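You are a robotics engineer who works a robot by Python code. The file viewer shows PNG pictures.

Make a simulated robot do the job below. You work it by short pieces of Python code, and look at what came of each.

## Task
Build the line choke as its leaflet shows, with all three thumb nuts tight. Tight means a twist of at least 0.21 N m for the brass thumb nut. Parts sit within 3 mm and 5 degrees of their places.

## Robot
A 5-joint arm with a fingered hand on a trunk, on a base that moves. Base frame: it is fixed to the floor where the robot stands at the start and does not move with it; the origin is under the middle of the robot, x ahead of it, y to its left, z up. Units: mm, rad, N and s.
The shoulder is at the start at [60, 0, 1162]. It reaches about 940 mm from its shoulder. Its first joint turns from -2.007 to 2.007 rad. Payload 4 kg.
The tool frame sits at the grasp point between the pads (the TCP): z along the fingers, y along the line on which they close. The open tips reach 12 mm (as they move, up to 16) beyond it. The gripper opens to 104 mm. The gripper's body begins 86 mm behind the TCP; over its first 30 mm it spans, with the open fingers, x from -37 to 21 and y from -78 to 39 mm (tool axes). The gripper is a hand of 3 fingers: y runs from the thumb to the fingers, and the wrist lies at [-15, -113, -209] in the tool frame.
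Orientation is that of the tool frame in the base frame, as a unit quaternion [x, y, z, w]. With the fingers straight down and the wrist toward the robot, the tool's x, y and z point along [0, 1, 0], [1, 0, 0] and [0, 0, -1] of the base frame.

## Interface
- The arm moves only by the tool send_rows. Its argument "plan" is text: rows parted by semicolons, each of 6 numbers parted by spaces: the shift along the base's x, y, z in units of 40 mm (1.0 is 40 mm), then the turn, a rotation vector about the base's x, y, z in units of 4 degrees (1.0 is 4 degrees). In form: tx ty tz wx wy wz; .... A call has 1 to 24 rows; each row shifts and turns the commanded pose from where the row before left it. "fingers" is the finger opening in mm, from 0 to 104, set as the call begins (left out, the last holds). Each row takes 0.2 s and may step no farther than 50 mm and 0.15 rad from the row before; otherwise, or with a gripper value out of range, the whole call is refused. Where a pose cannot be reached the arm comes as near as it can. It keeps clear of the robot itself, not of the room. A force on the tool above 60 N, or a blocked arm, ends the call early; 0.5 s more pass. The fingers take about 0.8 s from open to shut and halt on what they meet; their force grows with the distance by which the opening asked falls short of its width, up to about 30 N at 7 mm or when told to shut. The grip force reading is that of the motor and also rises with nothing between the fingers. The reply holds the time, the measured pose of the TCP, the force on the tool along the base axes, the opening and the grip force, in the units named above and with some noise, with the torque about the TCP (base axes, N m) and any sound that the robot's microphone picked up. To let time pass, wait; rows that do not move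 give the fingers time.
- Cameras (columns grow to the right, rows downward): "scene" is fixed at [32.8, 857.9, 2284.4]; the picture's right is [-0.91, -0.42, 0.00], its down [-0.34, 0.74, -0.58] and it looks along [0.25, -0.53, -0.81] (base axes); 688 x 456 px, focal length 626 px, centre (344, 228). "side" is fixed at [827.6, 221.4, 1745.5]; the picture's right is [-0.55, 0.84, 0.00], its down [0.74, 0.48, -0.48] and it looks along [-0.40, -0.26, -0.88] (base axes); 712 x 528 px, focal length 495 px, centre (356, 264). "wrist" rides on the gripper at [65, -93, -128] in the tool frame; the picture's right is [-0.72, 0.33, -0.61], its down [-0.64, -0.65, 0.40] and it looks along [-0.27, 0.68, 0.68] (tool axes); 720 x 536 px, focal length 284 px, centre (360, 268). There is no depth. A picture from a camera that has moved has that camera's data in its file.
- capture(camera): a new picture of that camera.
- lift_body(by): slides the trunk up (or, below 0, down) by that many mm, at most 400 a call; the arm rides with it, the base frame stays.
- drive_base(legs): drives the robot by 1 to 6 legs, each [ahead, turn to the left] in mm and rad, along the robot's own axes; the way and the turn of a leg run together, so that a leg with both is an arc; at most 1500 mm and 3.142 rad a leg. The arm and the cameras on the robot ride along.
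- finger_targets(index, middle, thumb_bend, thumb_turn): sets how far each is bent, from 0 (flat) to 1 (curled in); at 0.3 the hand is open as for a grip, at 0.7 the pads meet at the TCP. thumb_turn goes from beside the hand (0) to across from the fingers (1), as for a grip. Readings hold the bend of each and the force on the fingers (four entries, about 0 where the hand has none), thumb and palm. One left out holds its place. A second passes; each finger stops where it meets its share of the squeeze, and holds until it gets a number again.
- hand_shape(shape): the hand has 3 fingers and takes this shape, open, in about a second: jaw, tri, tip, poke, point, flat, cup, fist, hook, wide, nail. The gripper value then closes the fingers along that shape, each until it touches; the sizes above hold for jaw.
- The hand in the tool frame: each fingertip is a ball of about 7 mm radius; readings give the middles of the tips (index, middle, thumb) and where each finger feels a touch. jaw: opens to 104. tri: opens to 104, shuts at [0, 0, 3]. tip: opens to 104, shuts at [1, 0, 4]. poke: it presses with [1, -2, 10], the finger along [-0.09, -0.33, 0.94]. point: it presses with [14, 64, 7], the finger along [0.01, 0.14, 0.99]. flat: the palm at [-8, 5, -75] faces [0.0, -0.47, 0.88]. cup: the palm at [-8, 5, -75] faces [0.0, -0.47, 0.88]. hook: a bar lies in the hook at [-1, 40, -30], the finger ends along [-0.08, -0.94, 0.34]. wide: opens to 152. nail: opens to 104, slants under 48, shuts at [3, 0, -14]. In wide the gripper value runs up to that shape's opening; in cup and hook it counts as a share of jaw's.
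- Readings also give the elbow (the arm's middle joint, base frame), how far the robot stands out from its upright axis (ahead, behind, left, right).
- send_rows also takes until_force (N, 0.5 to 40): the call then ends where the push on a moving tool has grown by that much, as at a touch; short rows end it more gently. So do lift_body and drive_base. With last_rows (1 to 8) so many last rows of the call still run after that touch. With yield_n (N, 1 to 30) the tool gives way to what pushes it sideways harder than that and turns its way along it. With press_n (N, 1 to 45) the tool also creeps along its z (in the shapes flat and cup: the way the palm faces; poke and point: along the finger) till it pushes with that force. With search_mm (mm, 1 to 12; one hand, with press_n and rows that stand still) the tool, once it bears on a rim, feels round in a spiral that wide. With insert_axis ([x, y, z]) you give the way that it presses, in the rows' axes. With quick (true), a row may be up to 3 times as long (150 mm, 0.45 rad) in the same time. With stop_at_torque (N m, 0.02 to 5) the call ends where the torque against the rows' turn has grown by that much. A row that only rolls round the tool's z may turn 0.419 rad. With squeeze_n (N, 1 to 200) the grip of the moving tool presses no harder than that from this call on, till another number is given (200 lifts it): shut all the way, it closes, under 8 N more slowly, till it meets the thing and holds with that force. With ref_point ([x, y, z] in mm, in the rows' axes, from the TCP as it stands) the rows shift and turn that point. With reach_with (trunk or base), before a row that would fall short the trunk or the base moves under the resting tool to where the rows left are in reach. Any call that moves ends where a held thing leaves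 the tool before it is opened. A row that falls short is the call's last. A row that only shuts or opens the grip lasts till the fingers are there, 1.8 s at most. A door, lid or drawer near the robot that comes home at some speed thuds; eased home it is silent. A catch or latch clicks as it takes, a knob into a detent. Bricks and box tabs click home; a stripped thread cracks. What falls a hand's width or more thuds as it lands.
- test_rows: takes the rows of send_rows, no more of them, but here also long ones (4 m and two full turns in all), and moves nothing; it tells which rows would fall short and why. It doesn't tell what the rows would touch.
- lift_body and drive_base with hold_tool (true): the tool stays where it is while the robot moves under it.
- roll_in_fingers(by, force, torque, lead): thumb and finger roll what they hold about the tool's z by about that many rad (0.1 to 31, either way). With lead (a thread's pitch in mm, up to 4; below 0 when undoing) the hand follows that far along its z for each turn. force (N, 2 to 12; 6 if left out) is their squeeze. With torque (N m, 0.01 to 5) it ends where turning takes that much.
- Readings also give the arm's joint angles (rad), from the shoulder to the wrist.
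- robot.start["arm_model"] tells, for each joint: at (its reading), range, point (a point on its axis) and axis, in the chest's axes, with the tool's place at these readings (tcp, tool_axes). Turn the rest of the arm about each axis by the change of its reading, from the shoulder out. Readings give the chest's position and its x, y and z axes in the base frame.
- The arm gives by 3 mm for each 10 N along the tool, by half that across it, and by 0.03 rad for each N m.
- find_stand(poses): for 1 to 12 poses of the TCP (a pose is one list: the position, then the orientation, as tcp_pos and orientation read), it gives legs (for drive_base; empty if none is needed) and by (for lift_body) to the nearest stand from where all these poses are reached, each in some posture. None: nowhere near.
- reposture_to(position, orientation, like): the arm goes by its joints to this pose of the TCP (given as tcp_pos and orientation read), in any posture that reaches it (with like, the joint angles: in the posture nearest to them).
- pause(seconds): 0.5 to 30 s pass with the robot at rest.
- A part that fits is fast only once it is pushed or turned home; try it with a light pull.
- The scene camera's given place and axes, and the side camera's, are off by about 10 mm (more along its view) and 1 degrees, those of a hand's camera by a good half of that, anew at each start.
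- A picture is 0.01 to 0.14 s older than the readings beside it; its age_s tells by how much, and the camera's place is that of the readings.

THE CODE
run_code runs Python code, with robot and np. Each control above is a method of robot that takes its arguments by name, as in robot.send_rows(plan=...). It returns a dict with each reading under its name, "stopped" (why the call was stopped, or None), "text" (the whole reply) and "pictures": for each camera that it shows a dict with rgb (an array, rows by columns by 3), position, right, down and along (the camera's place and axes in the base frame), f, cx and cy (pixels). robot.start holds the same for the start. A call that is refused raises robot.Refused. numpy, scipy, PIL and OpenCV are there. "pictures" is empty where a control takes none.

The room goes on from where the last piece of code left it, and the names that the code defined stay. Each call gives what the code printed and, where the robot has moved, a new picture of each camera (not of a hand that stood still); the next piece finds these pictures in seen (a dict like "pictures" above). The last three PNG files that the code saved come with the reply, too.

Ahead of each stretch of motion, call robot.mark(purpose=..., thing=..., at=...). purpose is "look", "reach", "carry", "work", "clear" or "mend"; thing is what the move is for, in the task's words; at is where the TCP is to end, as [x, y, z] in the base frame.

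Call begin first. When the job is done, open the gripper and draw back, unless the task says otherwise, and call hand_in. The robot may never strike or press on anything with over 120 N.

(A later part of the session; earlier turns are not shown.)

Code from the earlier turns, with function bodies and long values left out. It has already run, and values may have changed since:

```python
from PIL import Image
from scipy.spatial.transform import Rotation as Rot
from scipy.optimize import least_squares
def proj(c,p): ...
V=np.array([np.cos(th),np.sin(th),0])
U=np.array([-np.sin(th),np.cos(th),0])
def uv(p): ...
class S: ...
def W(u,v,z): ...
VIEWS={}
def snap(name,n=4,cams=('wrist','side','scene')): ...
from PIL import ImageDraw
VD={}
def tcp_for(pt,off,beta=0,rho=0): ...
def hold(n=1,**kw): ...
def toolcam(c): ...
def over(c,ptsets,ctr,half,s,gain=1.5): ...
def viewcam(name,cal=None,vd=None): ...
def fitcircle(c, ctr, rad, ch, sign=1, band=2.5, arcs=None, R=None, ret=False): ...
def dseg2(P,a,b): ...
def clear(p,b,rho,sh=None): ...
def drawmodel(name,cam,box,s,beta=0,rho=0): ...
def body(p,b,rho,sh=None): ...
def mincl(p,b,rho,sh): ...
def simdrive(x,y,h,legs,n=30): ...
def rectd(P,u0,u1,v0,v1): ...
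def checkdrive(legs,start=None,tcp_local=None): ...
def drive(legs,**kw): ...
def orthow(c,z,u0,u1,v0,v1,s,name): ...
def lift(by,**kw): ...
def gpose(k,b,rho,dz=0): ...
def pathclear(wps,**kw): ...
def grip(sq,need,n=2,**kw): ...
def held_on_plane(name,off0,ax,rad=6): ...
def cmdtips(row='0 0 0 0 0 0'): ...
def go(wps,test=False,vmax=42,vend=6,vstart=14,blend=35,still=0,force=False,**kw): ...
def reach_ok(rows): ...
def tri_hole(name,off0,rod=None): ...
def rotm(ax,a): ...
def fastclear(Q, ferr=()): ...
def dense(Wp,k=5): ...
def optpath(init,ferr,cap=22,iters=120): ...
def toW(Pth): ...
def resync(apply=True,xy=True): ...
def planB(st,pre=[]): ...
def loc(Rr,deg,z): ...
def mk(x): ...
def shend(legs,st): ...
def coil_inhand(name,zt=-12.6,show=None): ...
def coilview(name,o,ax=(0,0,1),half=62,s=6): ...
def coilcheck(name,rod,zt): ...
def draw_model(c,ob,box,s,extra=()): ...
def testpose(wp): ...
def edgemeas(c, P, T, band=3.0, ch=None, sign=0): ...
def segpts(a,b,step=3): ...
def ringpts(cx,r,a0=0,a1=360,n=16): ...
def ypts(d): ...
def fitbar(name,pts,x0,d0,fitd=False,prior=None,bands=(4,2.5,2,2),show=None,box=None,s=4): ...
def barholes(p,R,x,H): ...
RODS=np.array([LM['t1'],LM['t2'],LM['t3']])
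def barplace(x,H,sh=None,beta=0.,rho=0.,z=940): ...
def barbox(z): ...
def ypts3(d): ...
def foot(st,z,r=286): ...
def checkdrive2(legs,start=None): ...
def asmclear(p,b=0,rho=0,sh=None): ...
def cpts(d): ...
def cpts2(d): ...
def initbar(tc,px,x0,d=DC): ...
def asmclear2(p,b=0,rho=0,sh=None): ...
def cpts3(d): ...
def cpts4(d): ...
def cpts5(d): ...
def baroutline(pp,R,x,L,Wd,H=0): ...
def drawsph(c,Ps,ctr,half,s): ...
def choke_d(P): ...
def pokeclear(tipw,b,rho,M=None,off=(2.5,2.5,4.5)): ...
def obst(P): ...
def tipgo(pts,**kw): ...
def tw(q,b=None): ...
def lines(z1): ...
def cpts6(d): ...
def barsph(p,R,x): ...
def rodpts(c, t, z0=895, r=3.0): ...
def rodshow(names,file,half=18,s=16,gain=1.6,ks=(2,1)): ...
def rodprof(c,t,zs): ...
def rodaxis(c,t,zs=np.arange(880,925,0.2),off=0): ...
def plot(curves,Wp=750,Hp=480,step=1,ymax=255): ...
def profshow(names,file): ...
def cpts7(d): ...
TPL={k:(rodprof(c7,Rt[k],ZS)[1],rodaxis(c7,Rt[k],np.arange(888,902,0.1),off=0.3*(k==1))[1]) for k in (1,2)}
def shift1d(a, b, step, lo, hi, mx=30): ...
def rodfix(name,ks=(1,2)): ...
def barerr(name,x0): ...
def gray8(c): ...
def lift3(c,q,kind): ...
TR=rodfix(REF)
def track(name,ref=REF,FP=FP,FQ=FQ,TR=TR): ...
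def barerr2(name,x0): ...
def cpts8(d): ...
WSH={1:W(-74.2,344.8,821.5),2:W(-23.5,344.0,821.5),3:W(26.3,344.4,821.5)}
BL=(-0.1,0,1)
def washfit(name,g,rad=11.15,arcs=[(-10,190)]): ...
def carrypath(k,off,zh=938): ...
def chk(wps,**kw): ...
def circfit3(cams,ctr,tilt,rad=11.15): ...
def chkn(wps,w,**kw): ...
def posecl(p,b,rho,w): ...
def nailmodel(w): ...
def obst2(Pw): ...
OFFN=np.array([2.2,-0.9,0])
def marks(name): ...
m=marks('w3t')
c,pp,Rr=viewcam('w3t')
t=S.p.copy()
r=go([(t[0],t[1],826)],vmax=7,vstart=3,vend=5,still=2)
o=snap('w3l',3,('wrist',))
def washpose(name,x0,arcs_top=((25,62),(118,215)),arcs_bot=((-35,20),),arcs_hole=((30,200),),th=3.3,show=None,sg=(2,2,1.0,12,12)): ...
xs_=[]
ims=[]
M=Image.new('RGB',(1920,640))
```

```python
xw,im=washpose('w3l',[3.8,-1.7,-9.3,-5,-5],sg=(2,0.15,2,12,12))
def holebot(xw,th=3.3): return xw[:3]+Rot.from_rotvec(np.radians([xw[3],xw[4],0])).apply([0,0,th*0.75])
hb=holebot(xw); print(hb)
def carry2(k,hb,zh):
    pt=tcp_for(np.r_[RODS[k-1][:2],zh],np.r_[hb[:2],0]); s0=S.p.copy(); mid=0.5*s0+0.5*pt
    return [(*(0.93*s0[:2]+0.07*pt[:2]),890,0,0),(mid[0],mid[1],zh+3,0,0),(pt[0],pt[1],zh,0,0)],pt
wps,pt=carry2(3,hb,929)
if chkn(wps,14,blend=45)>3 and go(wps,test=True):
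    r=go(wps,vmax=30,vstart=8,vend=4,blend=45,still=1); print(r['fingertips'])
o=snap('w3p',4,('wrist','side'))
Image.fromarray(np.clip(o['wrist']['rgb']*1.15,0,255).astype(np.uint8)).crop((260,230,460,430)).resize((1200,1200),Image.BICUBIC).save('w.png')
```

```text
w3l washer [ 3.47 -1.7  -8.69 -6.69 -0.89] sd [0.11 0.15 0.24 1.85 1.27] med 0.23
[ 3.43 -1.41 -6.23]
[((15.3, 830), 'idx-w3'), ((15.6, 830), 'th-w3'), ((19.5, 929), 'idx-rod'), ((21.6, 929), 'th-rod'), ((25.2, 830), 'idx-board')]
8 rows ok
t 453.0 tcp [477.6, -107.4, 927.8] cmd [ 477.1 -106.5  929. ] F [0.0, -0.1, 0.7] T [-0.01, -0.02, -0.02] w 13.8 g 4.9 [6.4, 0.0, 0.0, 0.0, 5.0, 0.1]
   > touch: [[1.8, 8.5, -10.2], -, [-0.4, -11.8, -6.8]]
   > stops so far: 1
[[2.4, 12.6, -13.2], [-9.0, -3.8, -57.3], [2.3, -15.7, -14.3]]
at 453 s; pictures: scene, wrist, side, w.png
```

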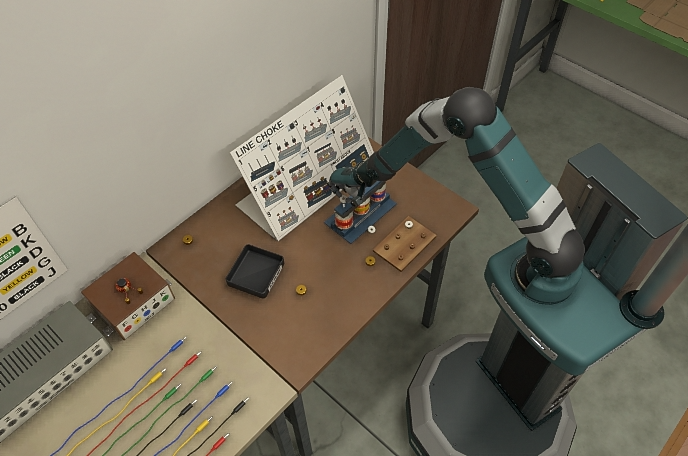

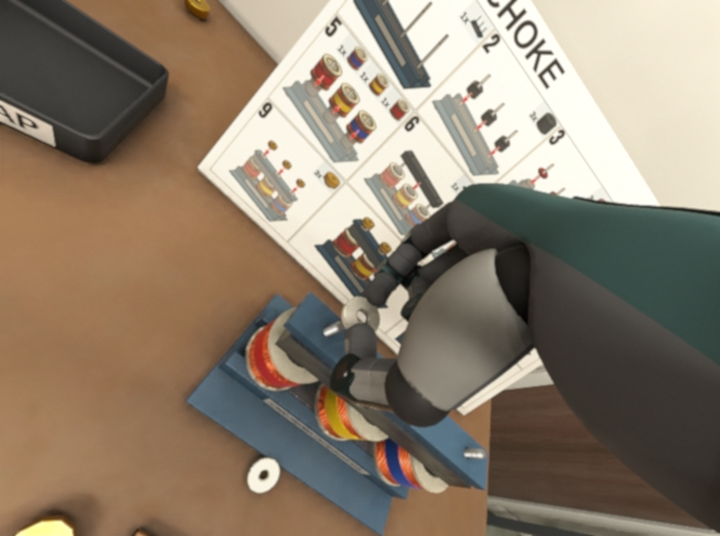

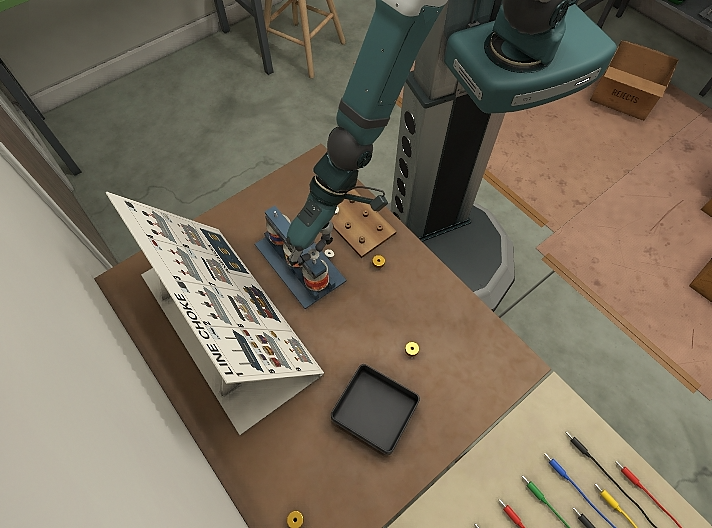

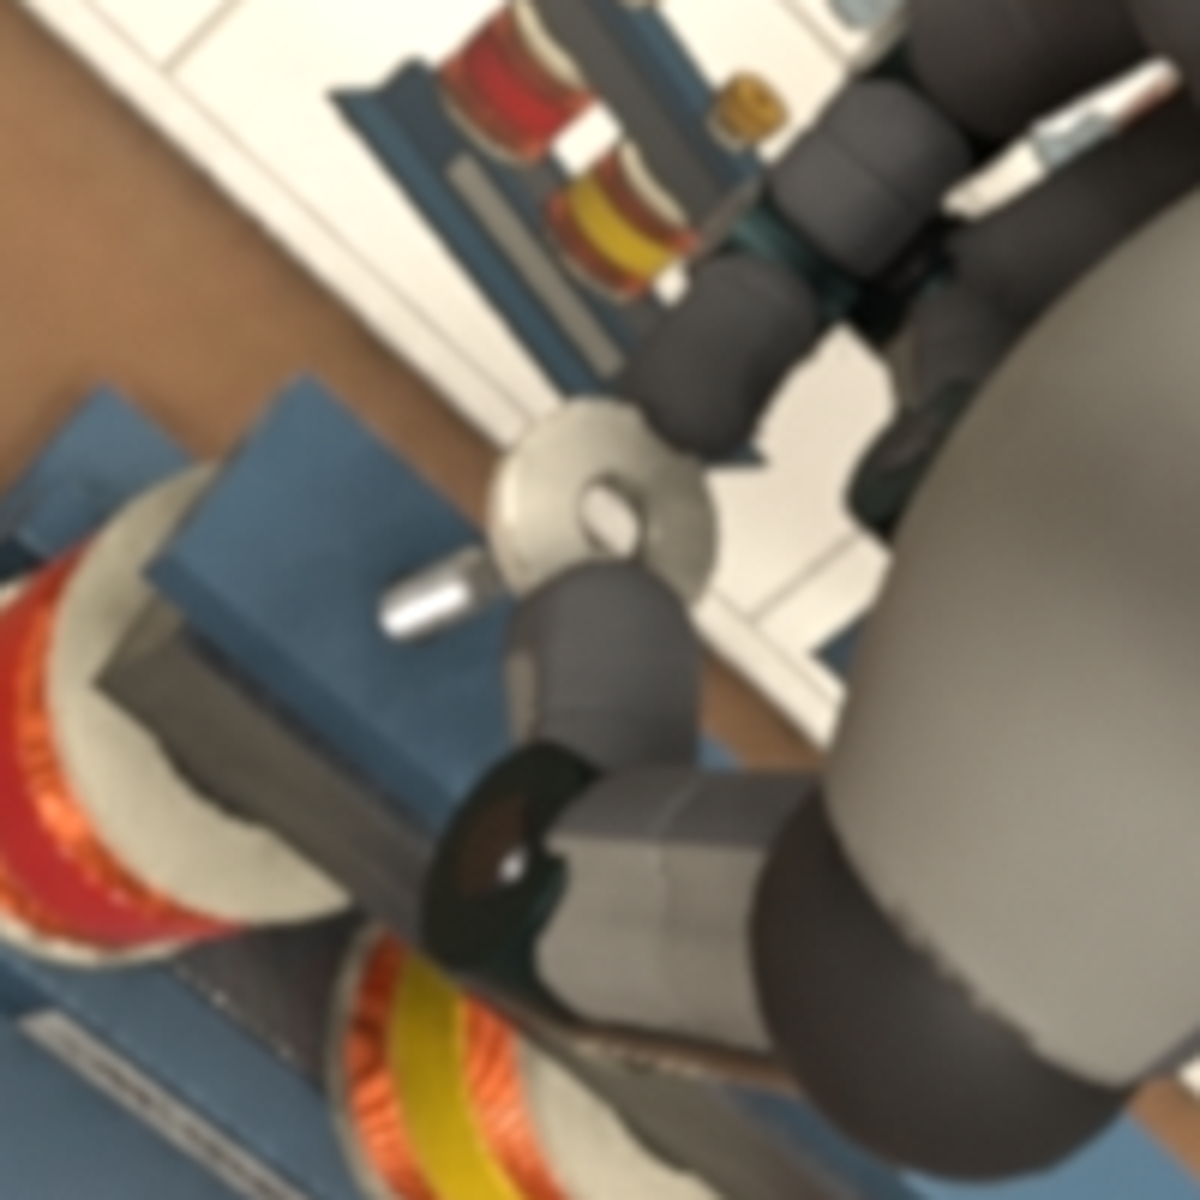

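```python
def handmask(extra=()):
    m=Image.new('L',(720,536),0); d=ImageDraw.Draw(m)
    d.polygon([(720,536),(700,536),(600,470),(540,375),(515,372),(470,405),(440,432),(400,428),(385,416),(345,416),(324,395),(324,365),(338,350),(338,325),(335,300),(355,290),(362,272),(385,250),(405,228),(450,196),(470,178),(720,200)],fill=255)
    for e in extra: d.ellipse(e,fill=255)
    return np.array(m)>0
HM=handmask()
BC=np.r_[(TR[1]-0.57*U+0.23*V)[:2],902.6]; ex=(TR[2]-0.69*U+0.44*V)-(TR[0]-0.44*U); ex[2]=0; ex/=np.linalg.norm(ex); ey=np.array([ex[1],-ex[0],0]); print(ey@V)
def barworld():
    l,w,H=94.03,13.1,7.4
    E=[segpts((l-2,w,0),(-l+2,w,0),2),segpts((l-2,-w,0),(-l+2,-w,0),2),segpts((l,-w+2,0),(l,w-2,0),1),segpts((-l,-w+2,0),(-l,w-2,0),1),segpts((-l+1,-w,-H),(-l+6,-w,-H),1)]
    P=np.vstack([e[0] for e in E]); T=np.vstack([e[1] for e in E]); k=~((P[:,1]>0)&(np.min(np.abs(P[:,0][:,None]-np.array([-70,0,70])[None]+9),1)<14))
    B=np.c_[ex,ey,[0,0,1]]; return BC+P[k]@B.T,T[k]@B.T
BP,BT=barworld()
def barfix(name,mask=HM,show='fit.png',sp=(0.8,0.8,0.5),sr=0.0025):
    VD[name]=np.zeros(6)
    for b in (3.5,2.5,2):
        c=viewcam(name)[0]; q=proj(c,BP); ii=np.clip(q.astype(int),0,[719,535]); ok=(q[:,0]>6)&(q[:,0]<714)&(q[:,1]>6)&(q[:,1]<530)&~mask[ii[:,1],ii[:,0]]
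        q,n,st=edgemeas(c,BP[ok],BT[ok],band=b); w=np.clip(st/8,0.1,1)
        so=least_squares(lambda x:np.r_[((proj(viewcam(name,vd=x)[0],BP[ok])-q)*n).sum(1)*w/0.45,x/np.r_[sp,[sr]*3]],VD[name],x_scale=[1,1,1,.002,.002,.002],loss='soft_l1'); VD[name]=so.x
    c,pp,Rr=viewcam(name); print('barfix',uv(so.x[:3]).round(2),np.degrees(so.x[3:]).round(2),'med px',(np.median(np.abs(so.fun[:-6]))*0.45).round(2),'n',ok.sum(),'pp',uv(pp).round(2))
    if show:
        R3=[rodpts(c,t+[0,0,1],903) for t in TR]; q=proj(c,BP[ok]); ctr=BP[ok][np.argmin(np.linalg.norm(q-(q.max(0)+q.min(0))/2,axis=1))]
        box=(int(q[:,0].min()-15),int(q[:,1].min()-25),int(q[:,0].max()+15),int(q[:,1].max()+15)); draw_model(c,{},box,min(7,1500//max(box[2]-box[0],box[3]-box[1])),[BP[ok]]+R3).save(show)
    return c,pp,Rr
c,pp,Rr=barfix('w3p')
xs,g,nn=rodprof(c,TR[2],np.arange(906,913,1.)); zs,g2=rodaxis(c,TR[2],np.arange(895,925,0.2),off=0.3)
M=Image.new('RGB',(1500,480)); M.paste(plot([(xs,g,str(uv(nn).round(2))),(xs,TPL[1][0],'tpl')]),(0,0)); M.paste(plot([(zs,g2,'ax')],step=2),(750,0)); M.save('prof.png')
xw,im=washpose('w3p',xw,sg=(2,0.15,2,12,12)); im.save('wash.png')
hb=holebot(xw); print('hole-rod',(uv(pp+Rr@hb)-uv(TR[2])).round(2))
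```

```text
0.9995985316480058
barfix [-1.18 -1.11 -0.16] [ 0.44 -0.3   0.32] med px 0.12 n 120 pp [ 45.17 486.06 927.71]
w3p washer [ 3.38 -1.63 -8.91 -7.24  0.68] sd [0.14 0.2  0.29 1.73 1.02] med 0.19
hole-rod [-1.88  0.31 18.52]
at 453 s; pictures: fit.png, prof.png, wash.png
```

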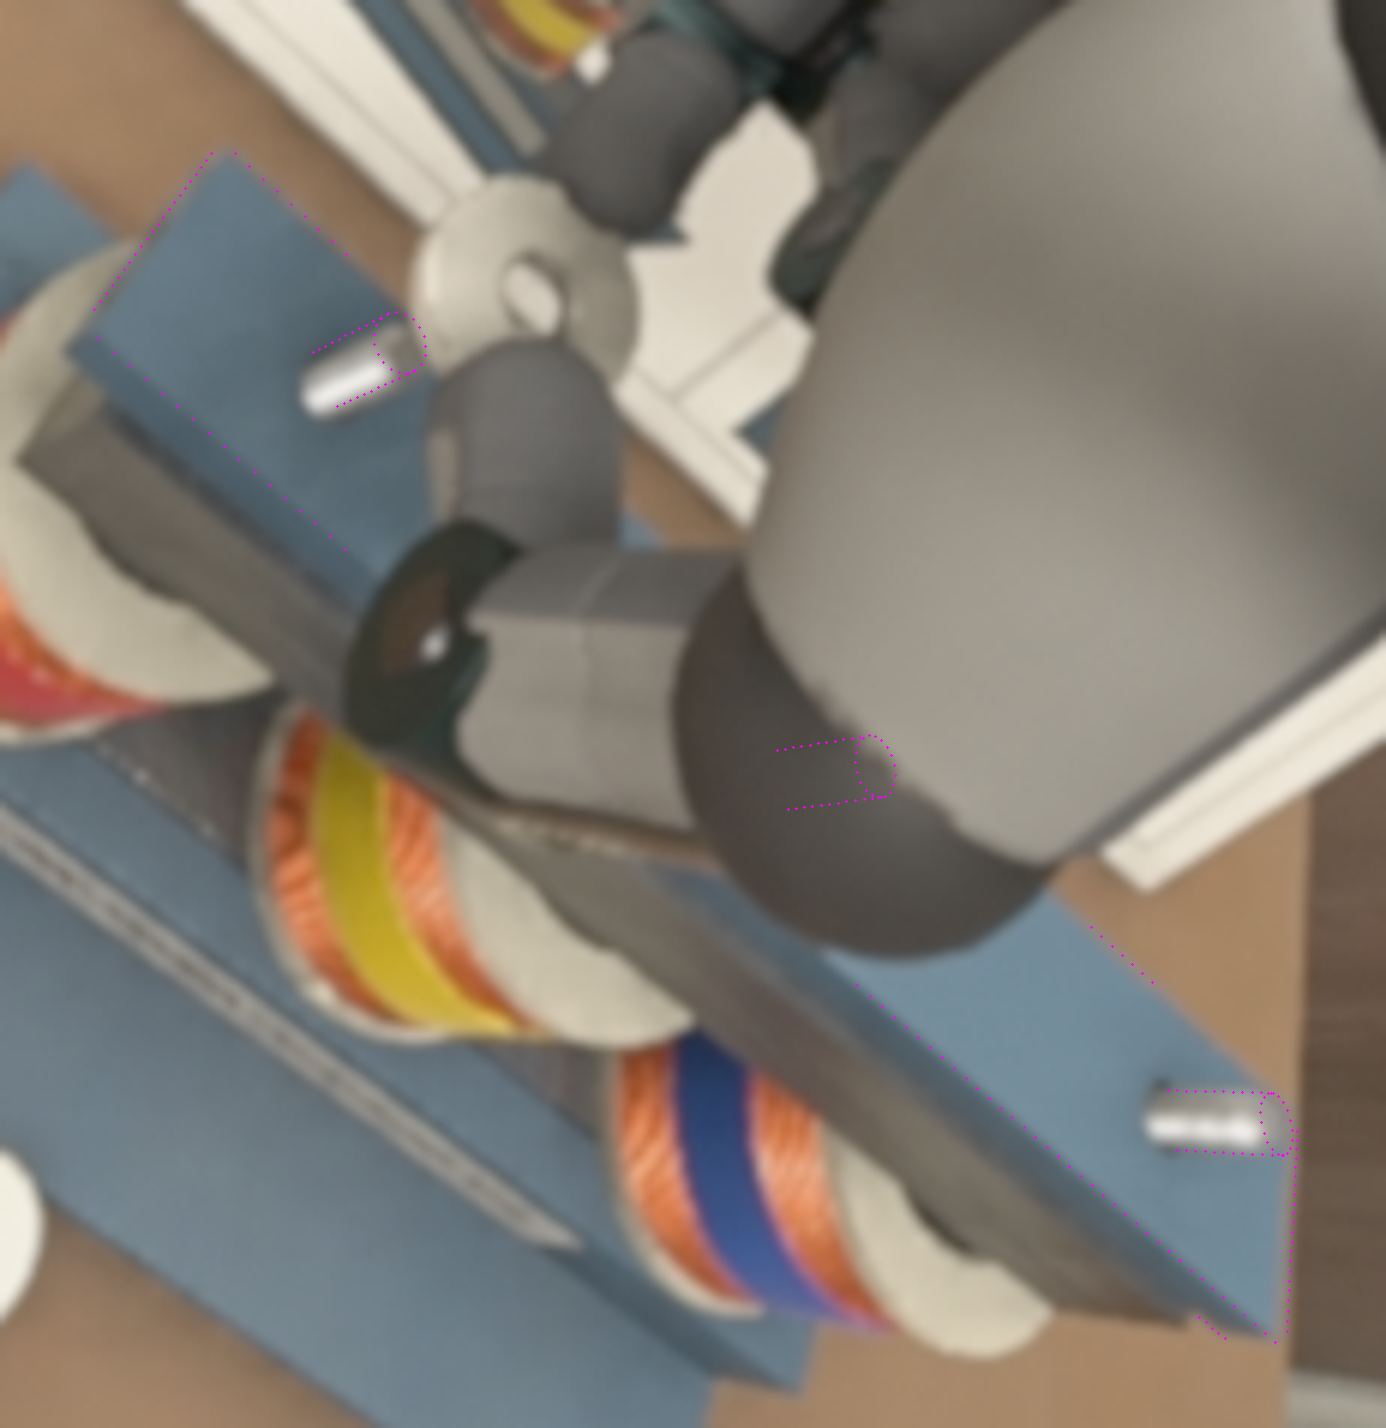

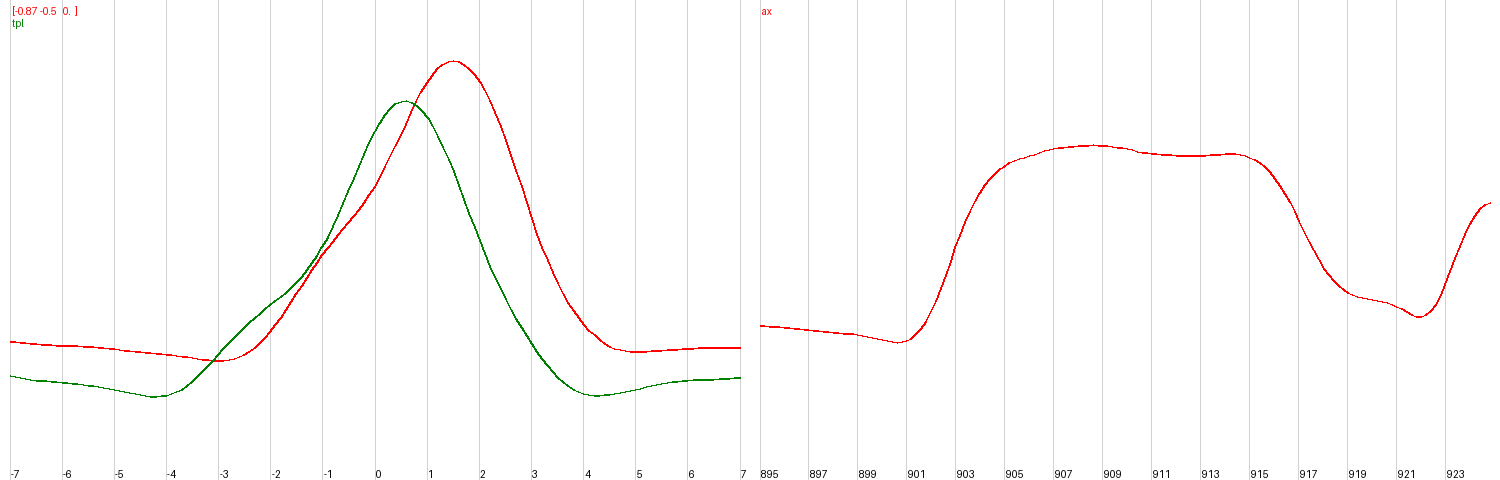

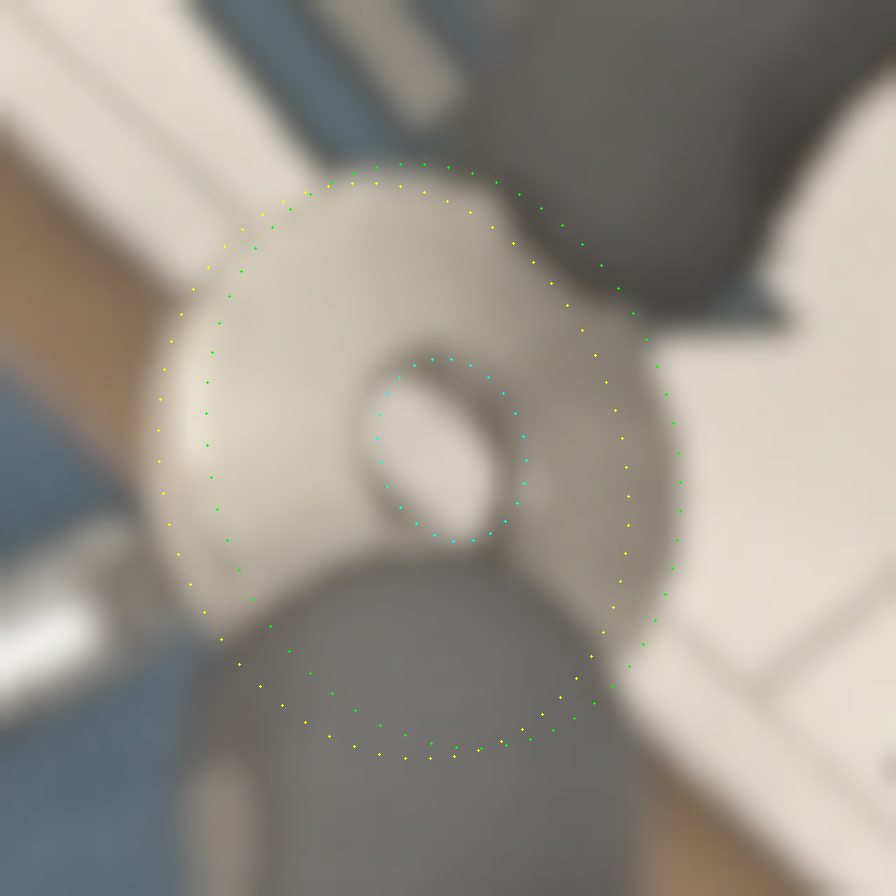

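```python
def rodone(name,k,zl,zbase,seeTop=False):
    # lateral and along-view offset of rod k in this view (height from the robot's pose)
    c=viewcam(name)[0]; d=np.zeros(3)
    for it in range(3):
        t=TR[k-1]+d; xs,g,nn=rodprof(c,t,zl); s_,cq=shift1d(TPL[1][0],g,0.1,28,113,25)
        zs,g=rodaxis(c,t,np.arange(888,902,0.1)+(zbase-894.85),off=0.3); s2,cq2=shift1d(TPL[1][1],g,0.1,35,100,30)
        e=np.asarray(c['position'])-np.r_[t[:2],zbase]; h=np.hypot(*e[:2]); d=d+nn*s_-np.r_[e[:2]/h,0]*s2*(h-3)/e[2]
    print('rod',k,'shift',uv(d).round(2),'corr',round(cq,3),round(cq2,3)); return TR[k-1]+d
VD['w3p']=np.zeros(6); T=rodone('w3p',3,np.arange(906,913,1.),902.6); c,pp,Rr=viewcam('w3p'); e=uv(pp+Rr@hb)-uv(T); print('hole-rod',e.round(2),uv(pp))
e=(e[:2]+np.array([-1.1,0.76]))/2
t=S.p-e[0]*U-e[1]*V
r=go([(t[0],t[1],921),(t[0],t[1],914.2)],vmax=5,vstart=4,vend=2,blend=3,still=1)
o=snap('w3q',4,('wrist',)); T=rodone('w3q',3,np.arange(905.5,909,0.5),902.6); c,pp,Rr=viewcam('w3q')
xw,im=washpose('w3q',xw,sg=(2,0.15,2,12,12)); hb=holebot(xw); e=uv(pp+Rr@hb)-uv(T); print('hole-rod',e.round(2),uv(pp))
over(c,[rodpts(c,T+[0,0,1],903)],T,36,13,1.4).save('w.png')
```

```text
rod 3 shift [0.05 0.98 0.  ] corr 0.997 1.0
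hole-rod [-0.68  0.46 18.66] [ 46.35 487.16 927.88]
t 454.3 tcp [476.7, -105.1, 914.0] cmd [ 476.8 -105.5  914.2] F [-0.4, 0.0, 0.3] T [0.0, 0.02, -0.02] w 13.8 g 5.3 [7.1, 0.0, 0.0, 0.0, 5.4, 0.0]
   > touch: [[1.6, 8.8, -10.0], -, [0.9, -12.4, -6.9]]
   > stops so far: 1
rod 3 shift [2.79 2.92 0.  ] corr 0.629 0.95
w3q washer [ 2.94 -1.58 -8.09 -6.59 -5.12] sd [0.16 0.17 0.25 1.59 1.22] med 0.15
hole-rod [-2.87 -2.44  4.38] [ 47.6  486.16 914.42]
at 454 s; pictures: scene, wrist, side, w.png
```

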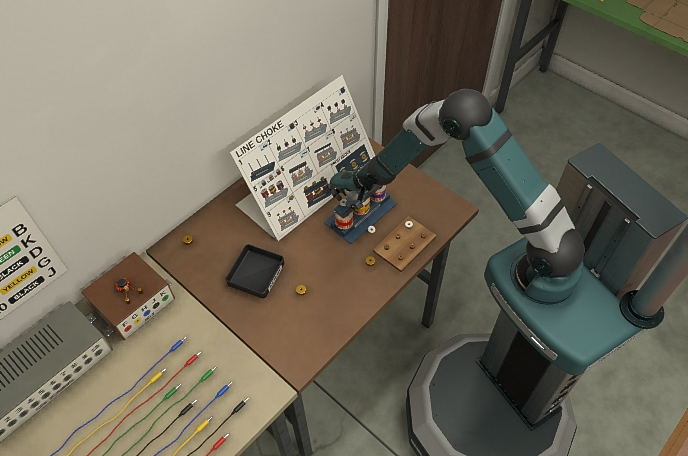

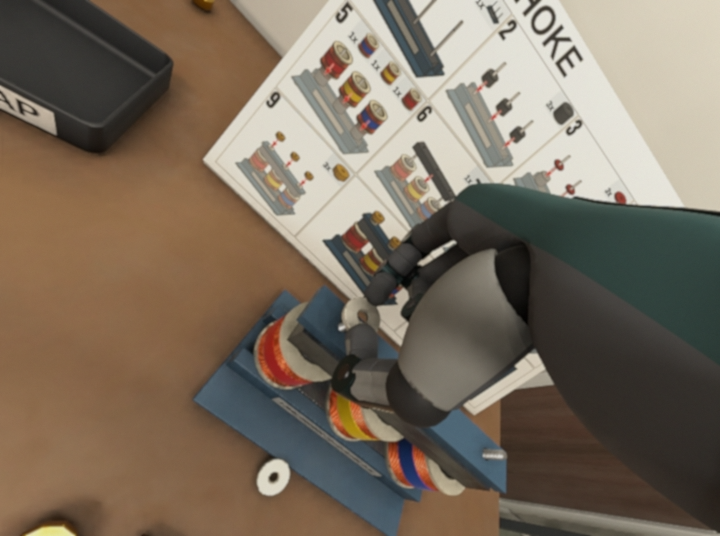

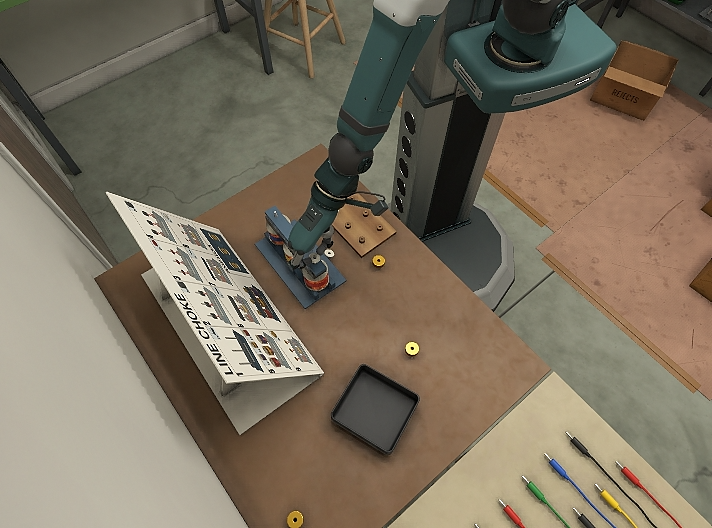

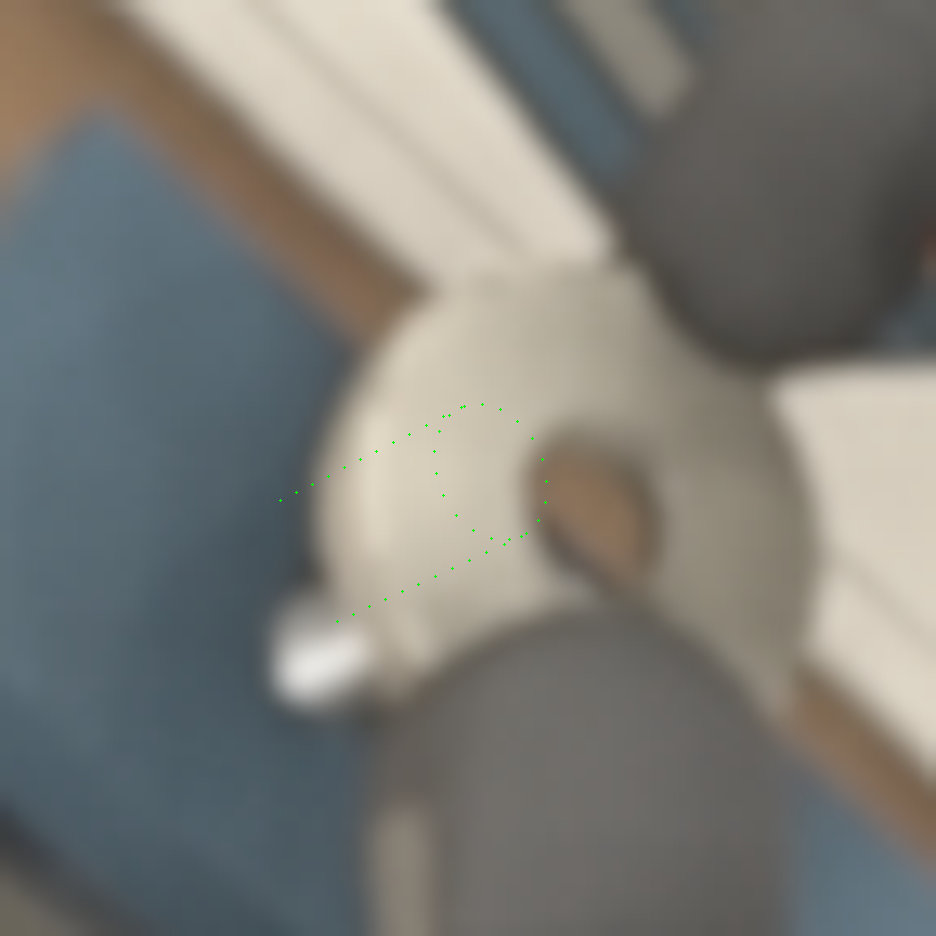

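```python
T=rodone('w3q',3,np.arange(900,902.6,0.5),902.6); c,pp,Rr=viewcam('w3q')
print('hole-rod',(uv(pp+Rr@hb)-uv(T)).round(2))
T0=rodone('w3p',3,np.arange(900,902.6,0.5),902.6)
# cross-check by tracking fixed things from the hover view
cR2=viewcam('w3p')[0]; FE2=[((198,167),'leaf'),((272,146),'leaf'),((331,180),'leaf'),((255,180),'leaf'),((290,205),'leaf'),((327,70),'leaf'),((362,127),'leaf'),((380,83),'leaf'),((317,247),'leaf'),((345,243),'leaf'),((264,476),806),((188,402),806.5),((383,533),806.5),((277,295),806.5),((311,293),902.6),((285,325),902.6),((474,454),910),((486,489),902.6),((95,152),815),((165,75),826)]
FP2=np.array([lift3(cR2,q,k) for q,k in FE2]); FQ2=np.array([q for q,k in FE2],np.float32)
track('w3q',ref='w3p',FP=FP2,FQ=FQ2); c2,pp2,Rr2=viewcam('w3q'); print('hole-rod tracked',(uv(pp2+Rr2@hb)-uv(T0)).round(2))
x,im=washpose('w3q',xw,sg=(2,0.15,2,12,12))
M=Image.new('RGB',(1832,936)); M.paste(over(c2,[rodpts(c2,T0+[0,0,1],903)],T0,36,13,1.4),(0,0)); M.paste(im,(936,0)); M.save('w.png')
```

```text
rod 3 shift [-0.09  0.51  0.  ] corr 0.992 0.999
hole-rod [ 0.01 -0.03  4.38]
rod 3 shift [0.03 0.97 0.  ] corr 0.994 1.0
track [ 0.26  0.32 -0.1 ] [ 0.1  -0.13 -0.06] med px 0.08 19
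hole-rod tracked [ 0.15 -0.18  4.28]
w3q washer [ 2.69 -1.55 -7.83 -8.93 -3.53] sd [0.13 0.16 0.23 1.55 1.  ] med 0.14
at 454 s; pictures: w.png
```

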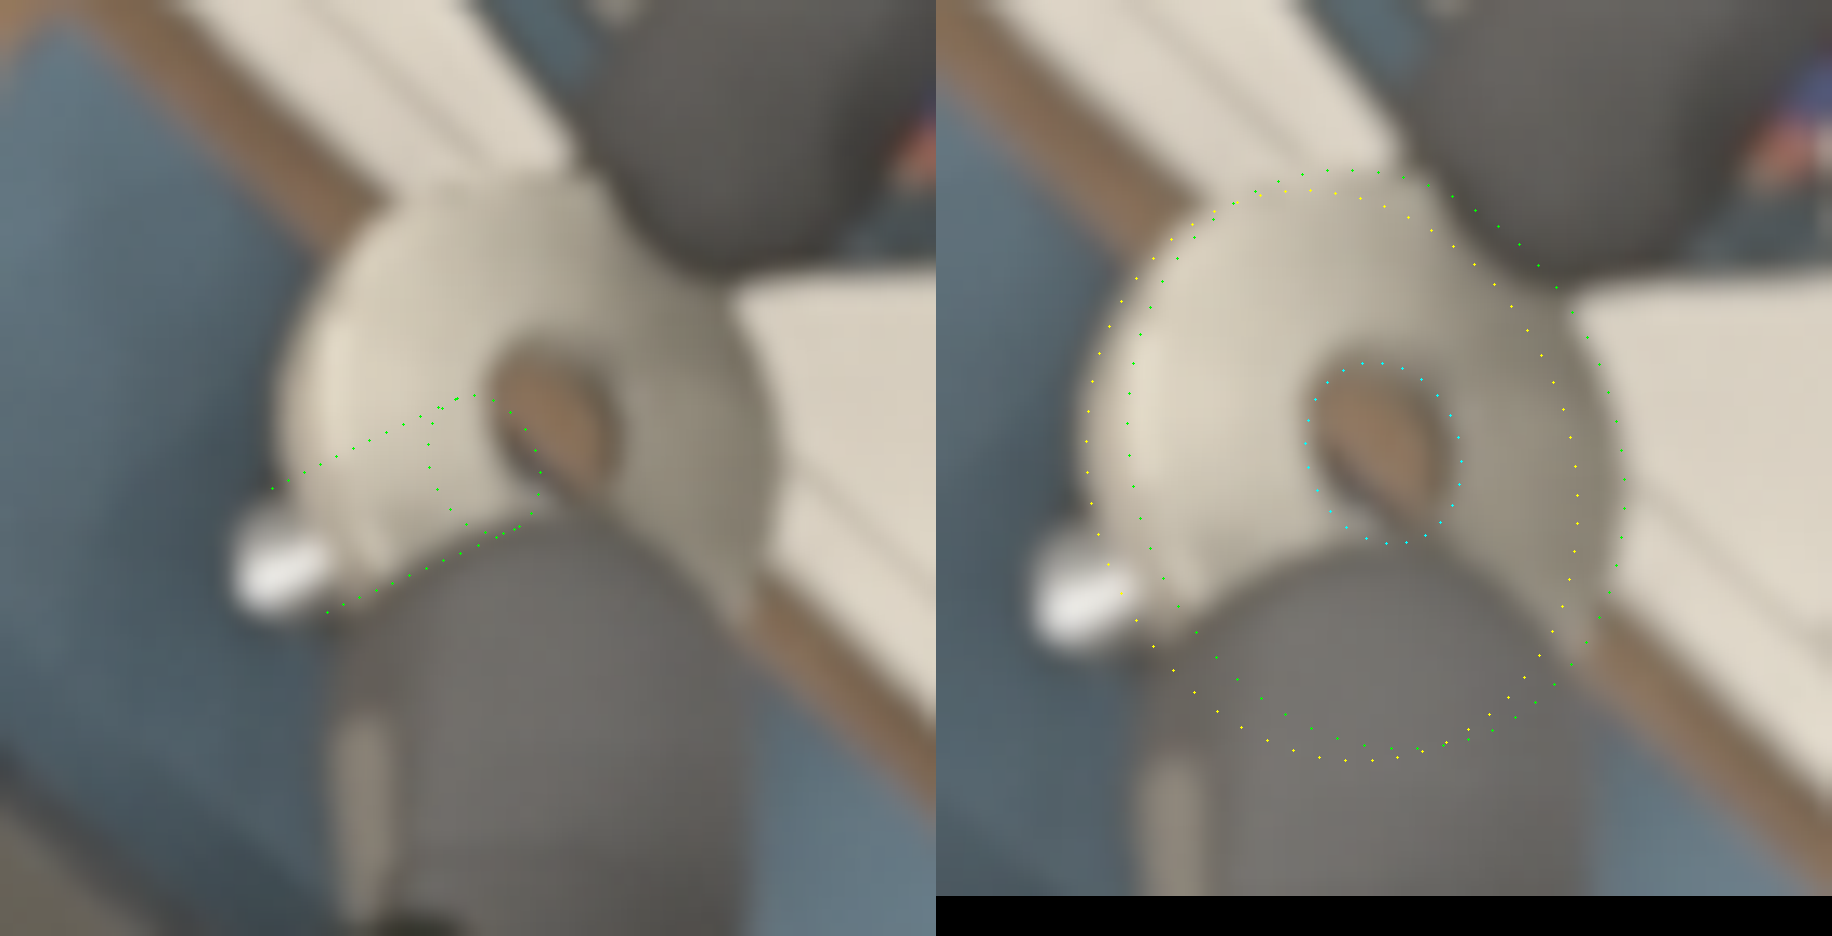

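```python
t=S.p.copy()
r=go([(t[0],t[1],907.5),(t[0],t[1],899)],vmax=2.2,vstart=2,vend=2,blend=1); print(r['fingertips'])
o=snap('w3s',2,('wrist',))
Image.fromarray(np.clip(o['wrist']['rgb']*1.15,0,255).astype(np.uint8)).crop((300,260,420,380)).resize((960,960),Image.BICUBIC).save('w.png')
```

```text
t 456.2 tcp [477.6, -104.2, 900.1] cmd [ 476.8 -105.5  899. ] F [-1.1, -1.3, 0.3] T [0.01, -0.03, -0.03] w 13.9 g 4.7 [7.7, 0.0, 0.0, 0.0, 6.0, 0.0]
   > touch: [[1.8, 8.6, -10.2], -, [0.5, -12.6, -8.7]]
   > stops so far: 1
[[2.4, 12.6, -13.2], [-9.0, -3.8, -57.3], [1.2, -16.7, -15.1]]
at 456 s; pictures: scene, wrist, side, w.png
```

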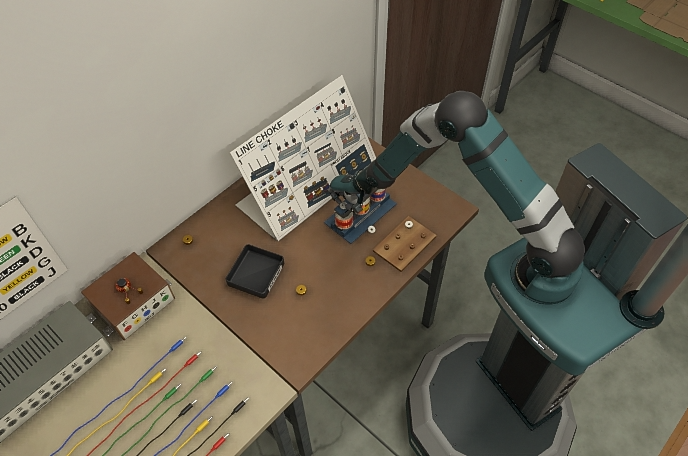

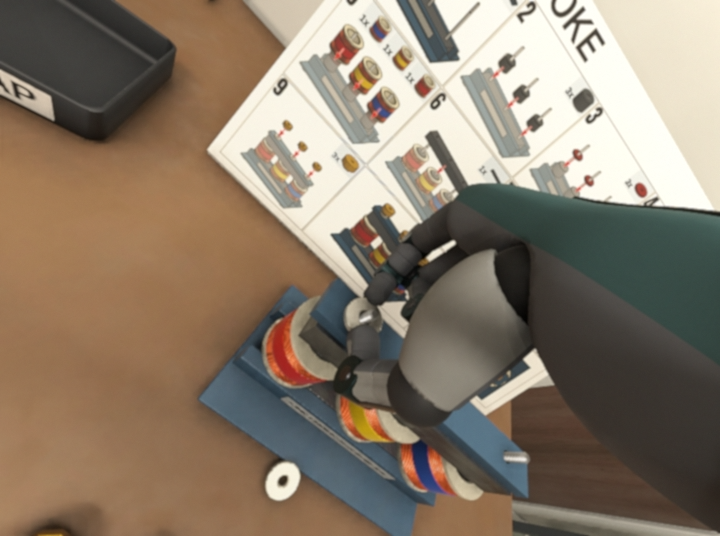

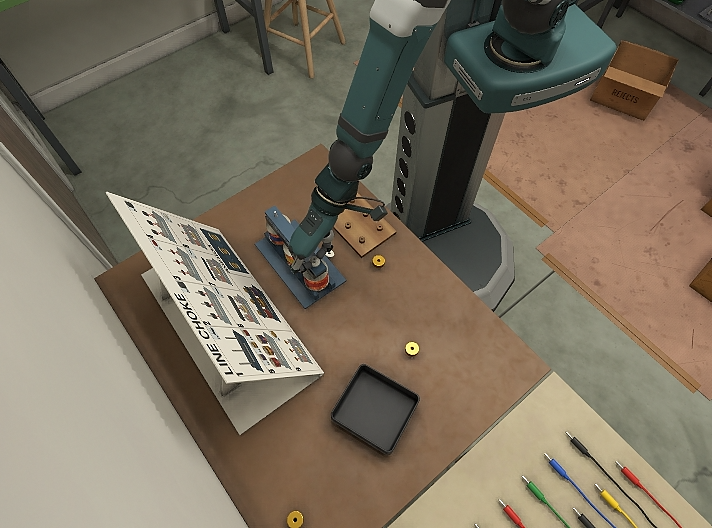

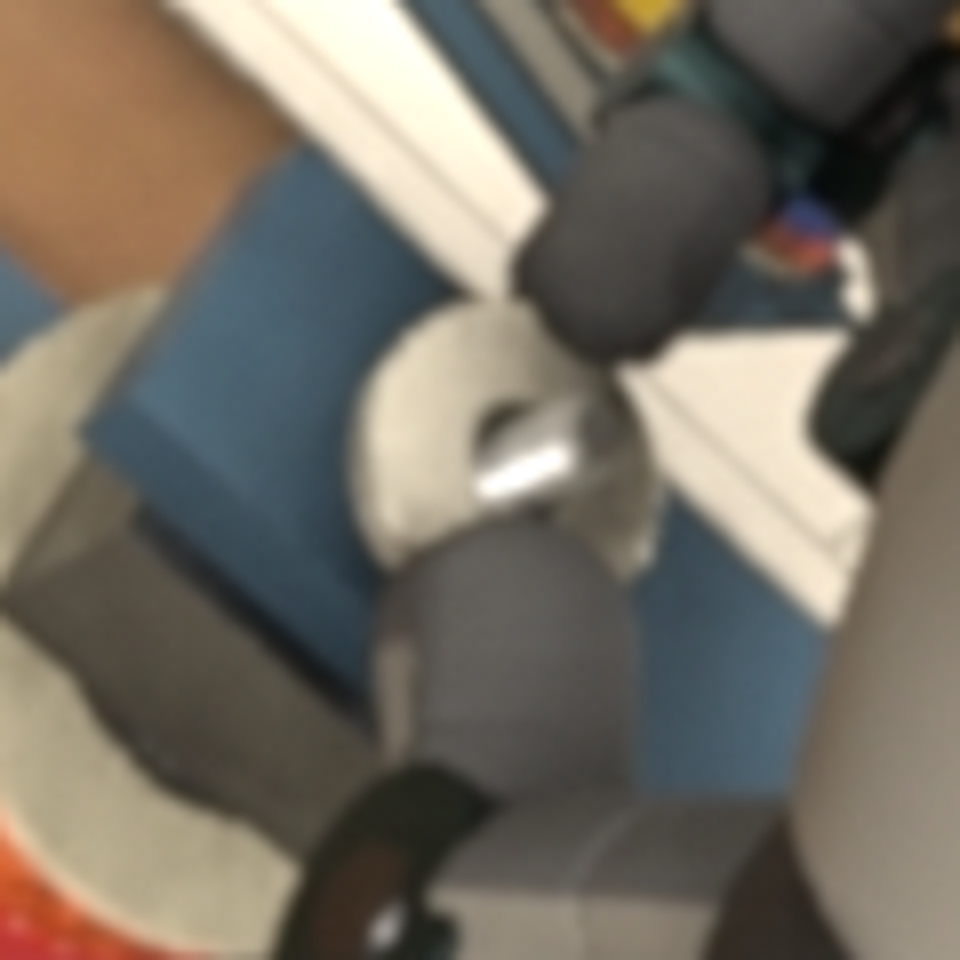

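```python
WSH[1]=W(-74.3,344.7,821.5)
robot.mark(purpose='clear',thing='white washer',at=[float(S.p[0]),float(S.p[1]),922.])
r=hold(1,fingers=31)
pt=tcp_for(WSH[1],OFFN); s0=S.p.copy()
wps=[(s0[0],s0[1],925,0,0),(*W(-30,392,918),0,0),(pt[0],pt[1],858,0,0),(pt[0],pt[1],824,0,0)]
m=chkn(wps,31,blend=28)
robot.mark(purpose='reach',thing='white washer',at=[float(pt[0]),float(pt[1]),811.6])
if go(wps,test=True): r=go(wps,blend=28,vstart=9,still=1); print(r['fingertips'])
o=snap('w1h',4,('wrist','side')); c,pp,Rr=viewcam('w1h')
ctr,rr,e=fitcircle(c,WSH[1]+[0,0,0.2],11.15,BL,arcs=[(-10,170)]); off=Rr.T@(ctr-pp); print(uv(pp),uv(ctr),rr,e,off)
q=proj(c,W(90.4,349,814)); n1c,rr,e=fitcircle(c,W(90.2,348.8,814),3.1,(0.5,0.5,0),sign=-1,band=1.5); print('n1-w1',uv(n1c)-uv(ctr))
Image.fromarray(np.clip(o['wrist']['rgb']*1.15,0,255).astype(np.uint8)).crop((230,190,480,440)).resize((1000,1000),Image.BICUBIC).save('w.png')
```

```text
t 457.2 tcp [479.7, -104.8, 900.0] cmd [ 476.8 -105.5  899. ] F [-0.3, -0.6, -0.3] T [0.01, 0.05, -0.02] w 30.6 g 0.1 [0.0, 0.1, 0.0, 0.0, 0.0, 0.1]
   > mean force: [-0.57, -0.71, -0.09]
   > stops so far: 1
[((6.8, 903), 'th-yoke'), ((7.4, 903), 'idx-yoke'), ((12.0, 903), 'th-rod'), ((13.1, 824), 'idx-w1'), ((13.1, 824), 'th-w1')]
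9 rows ok
t 459.5 tcp [305.6, -179.5, 823.3] cmd [ 304.2 -180.1  824. ] F [0.5, 0.1, 0.1] T [-0.03, 0.01, 0.0] w 31.4 g 0.0 [0.0, 0.0, 0.0, 0.1, 0.0, 0.0]
   > stops so far: 1
[[1.8, 23.6, -14.1], [-8.2, -4.3, -47.3], [0.8, -24.1, -14.8]]
[-76.61 345.52 824.26] [-73.79 345.   821.7 ] 11.221414925473546 0.0403037861711244 [ 2.62 -1.16  2.56]
n1-w1 [163.99   3.8   -7.7 ]
at 460 s; pictures: scene, wrist, side, w.png
```

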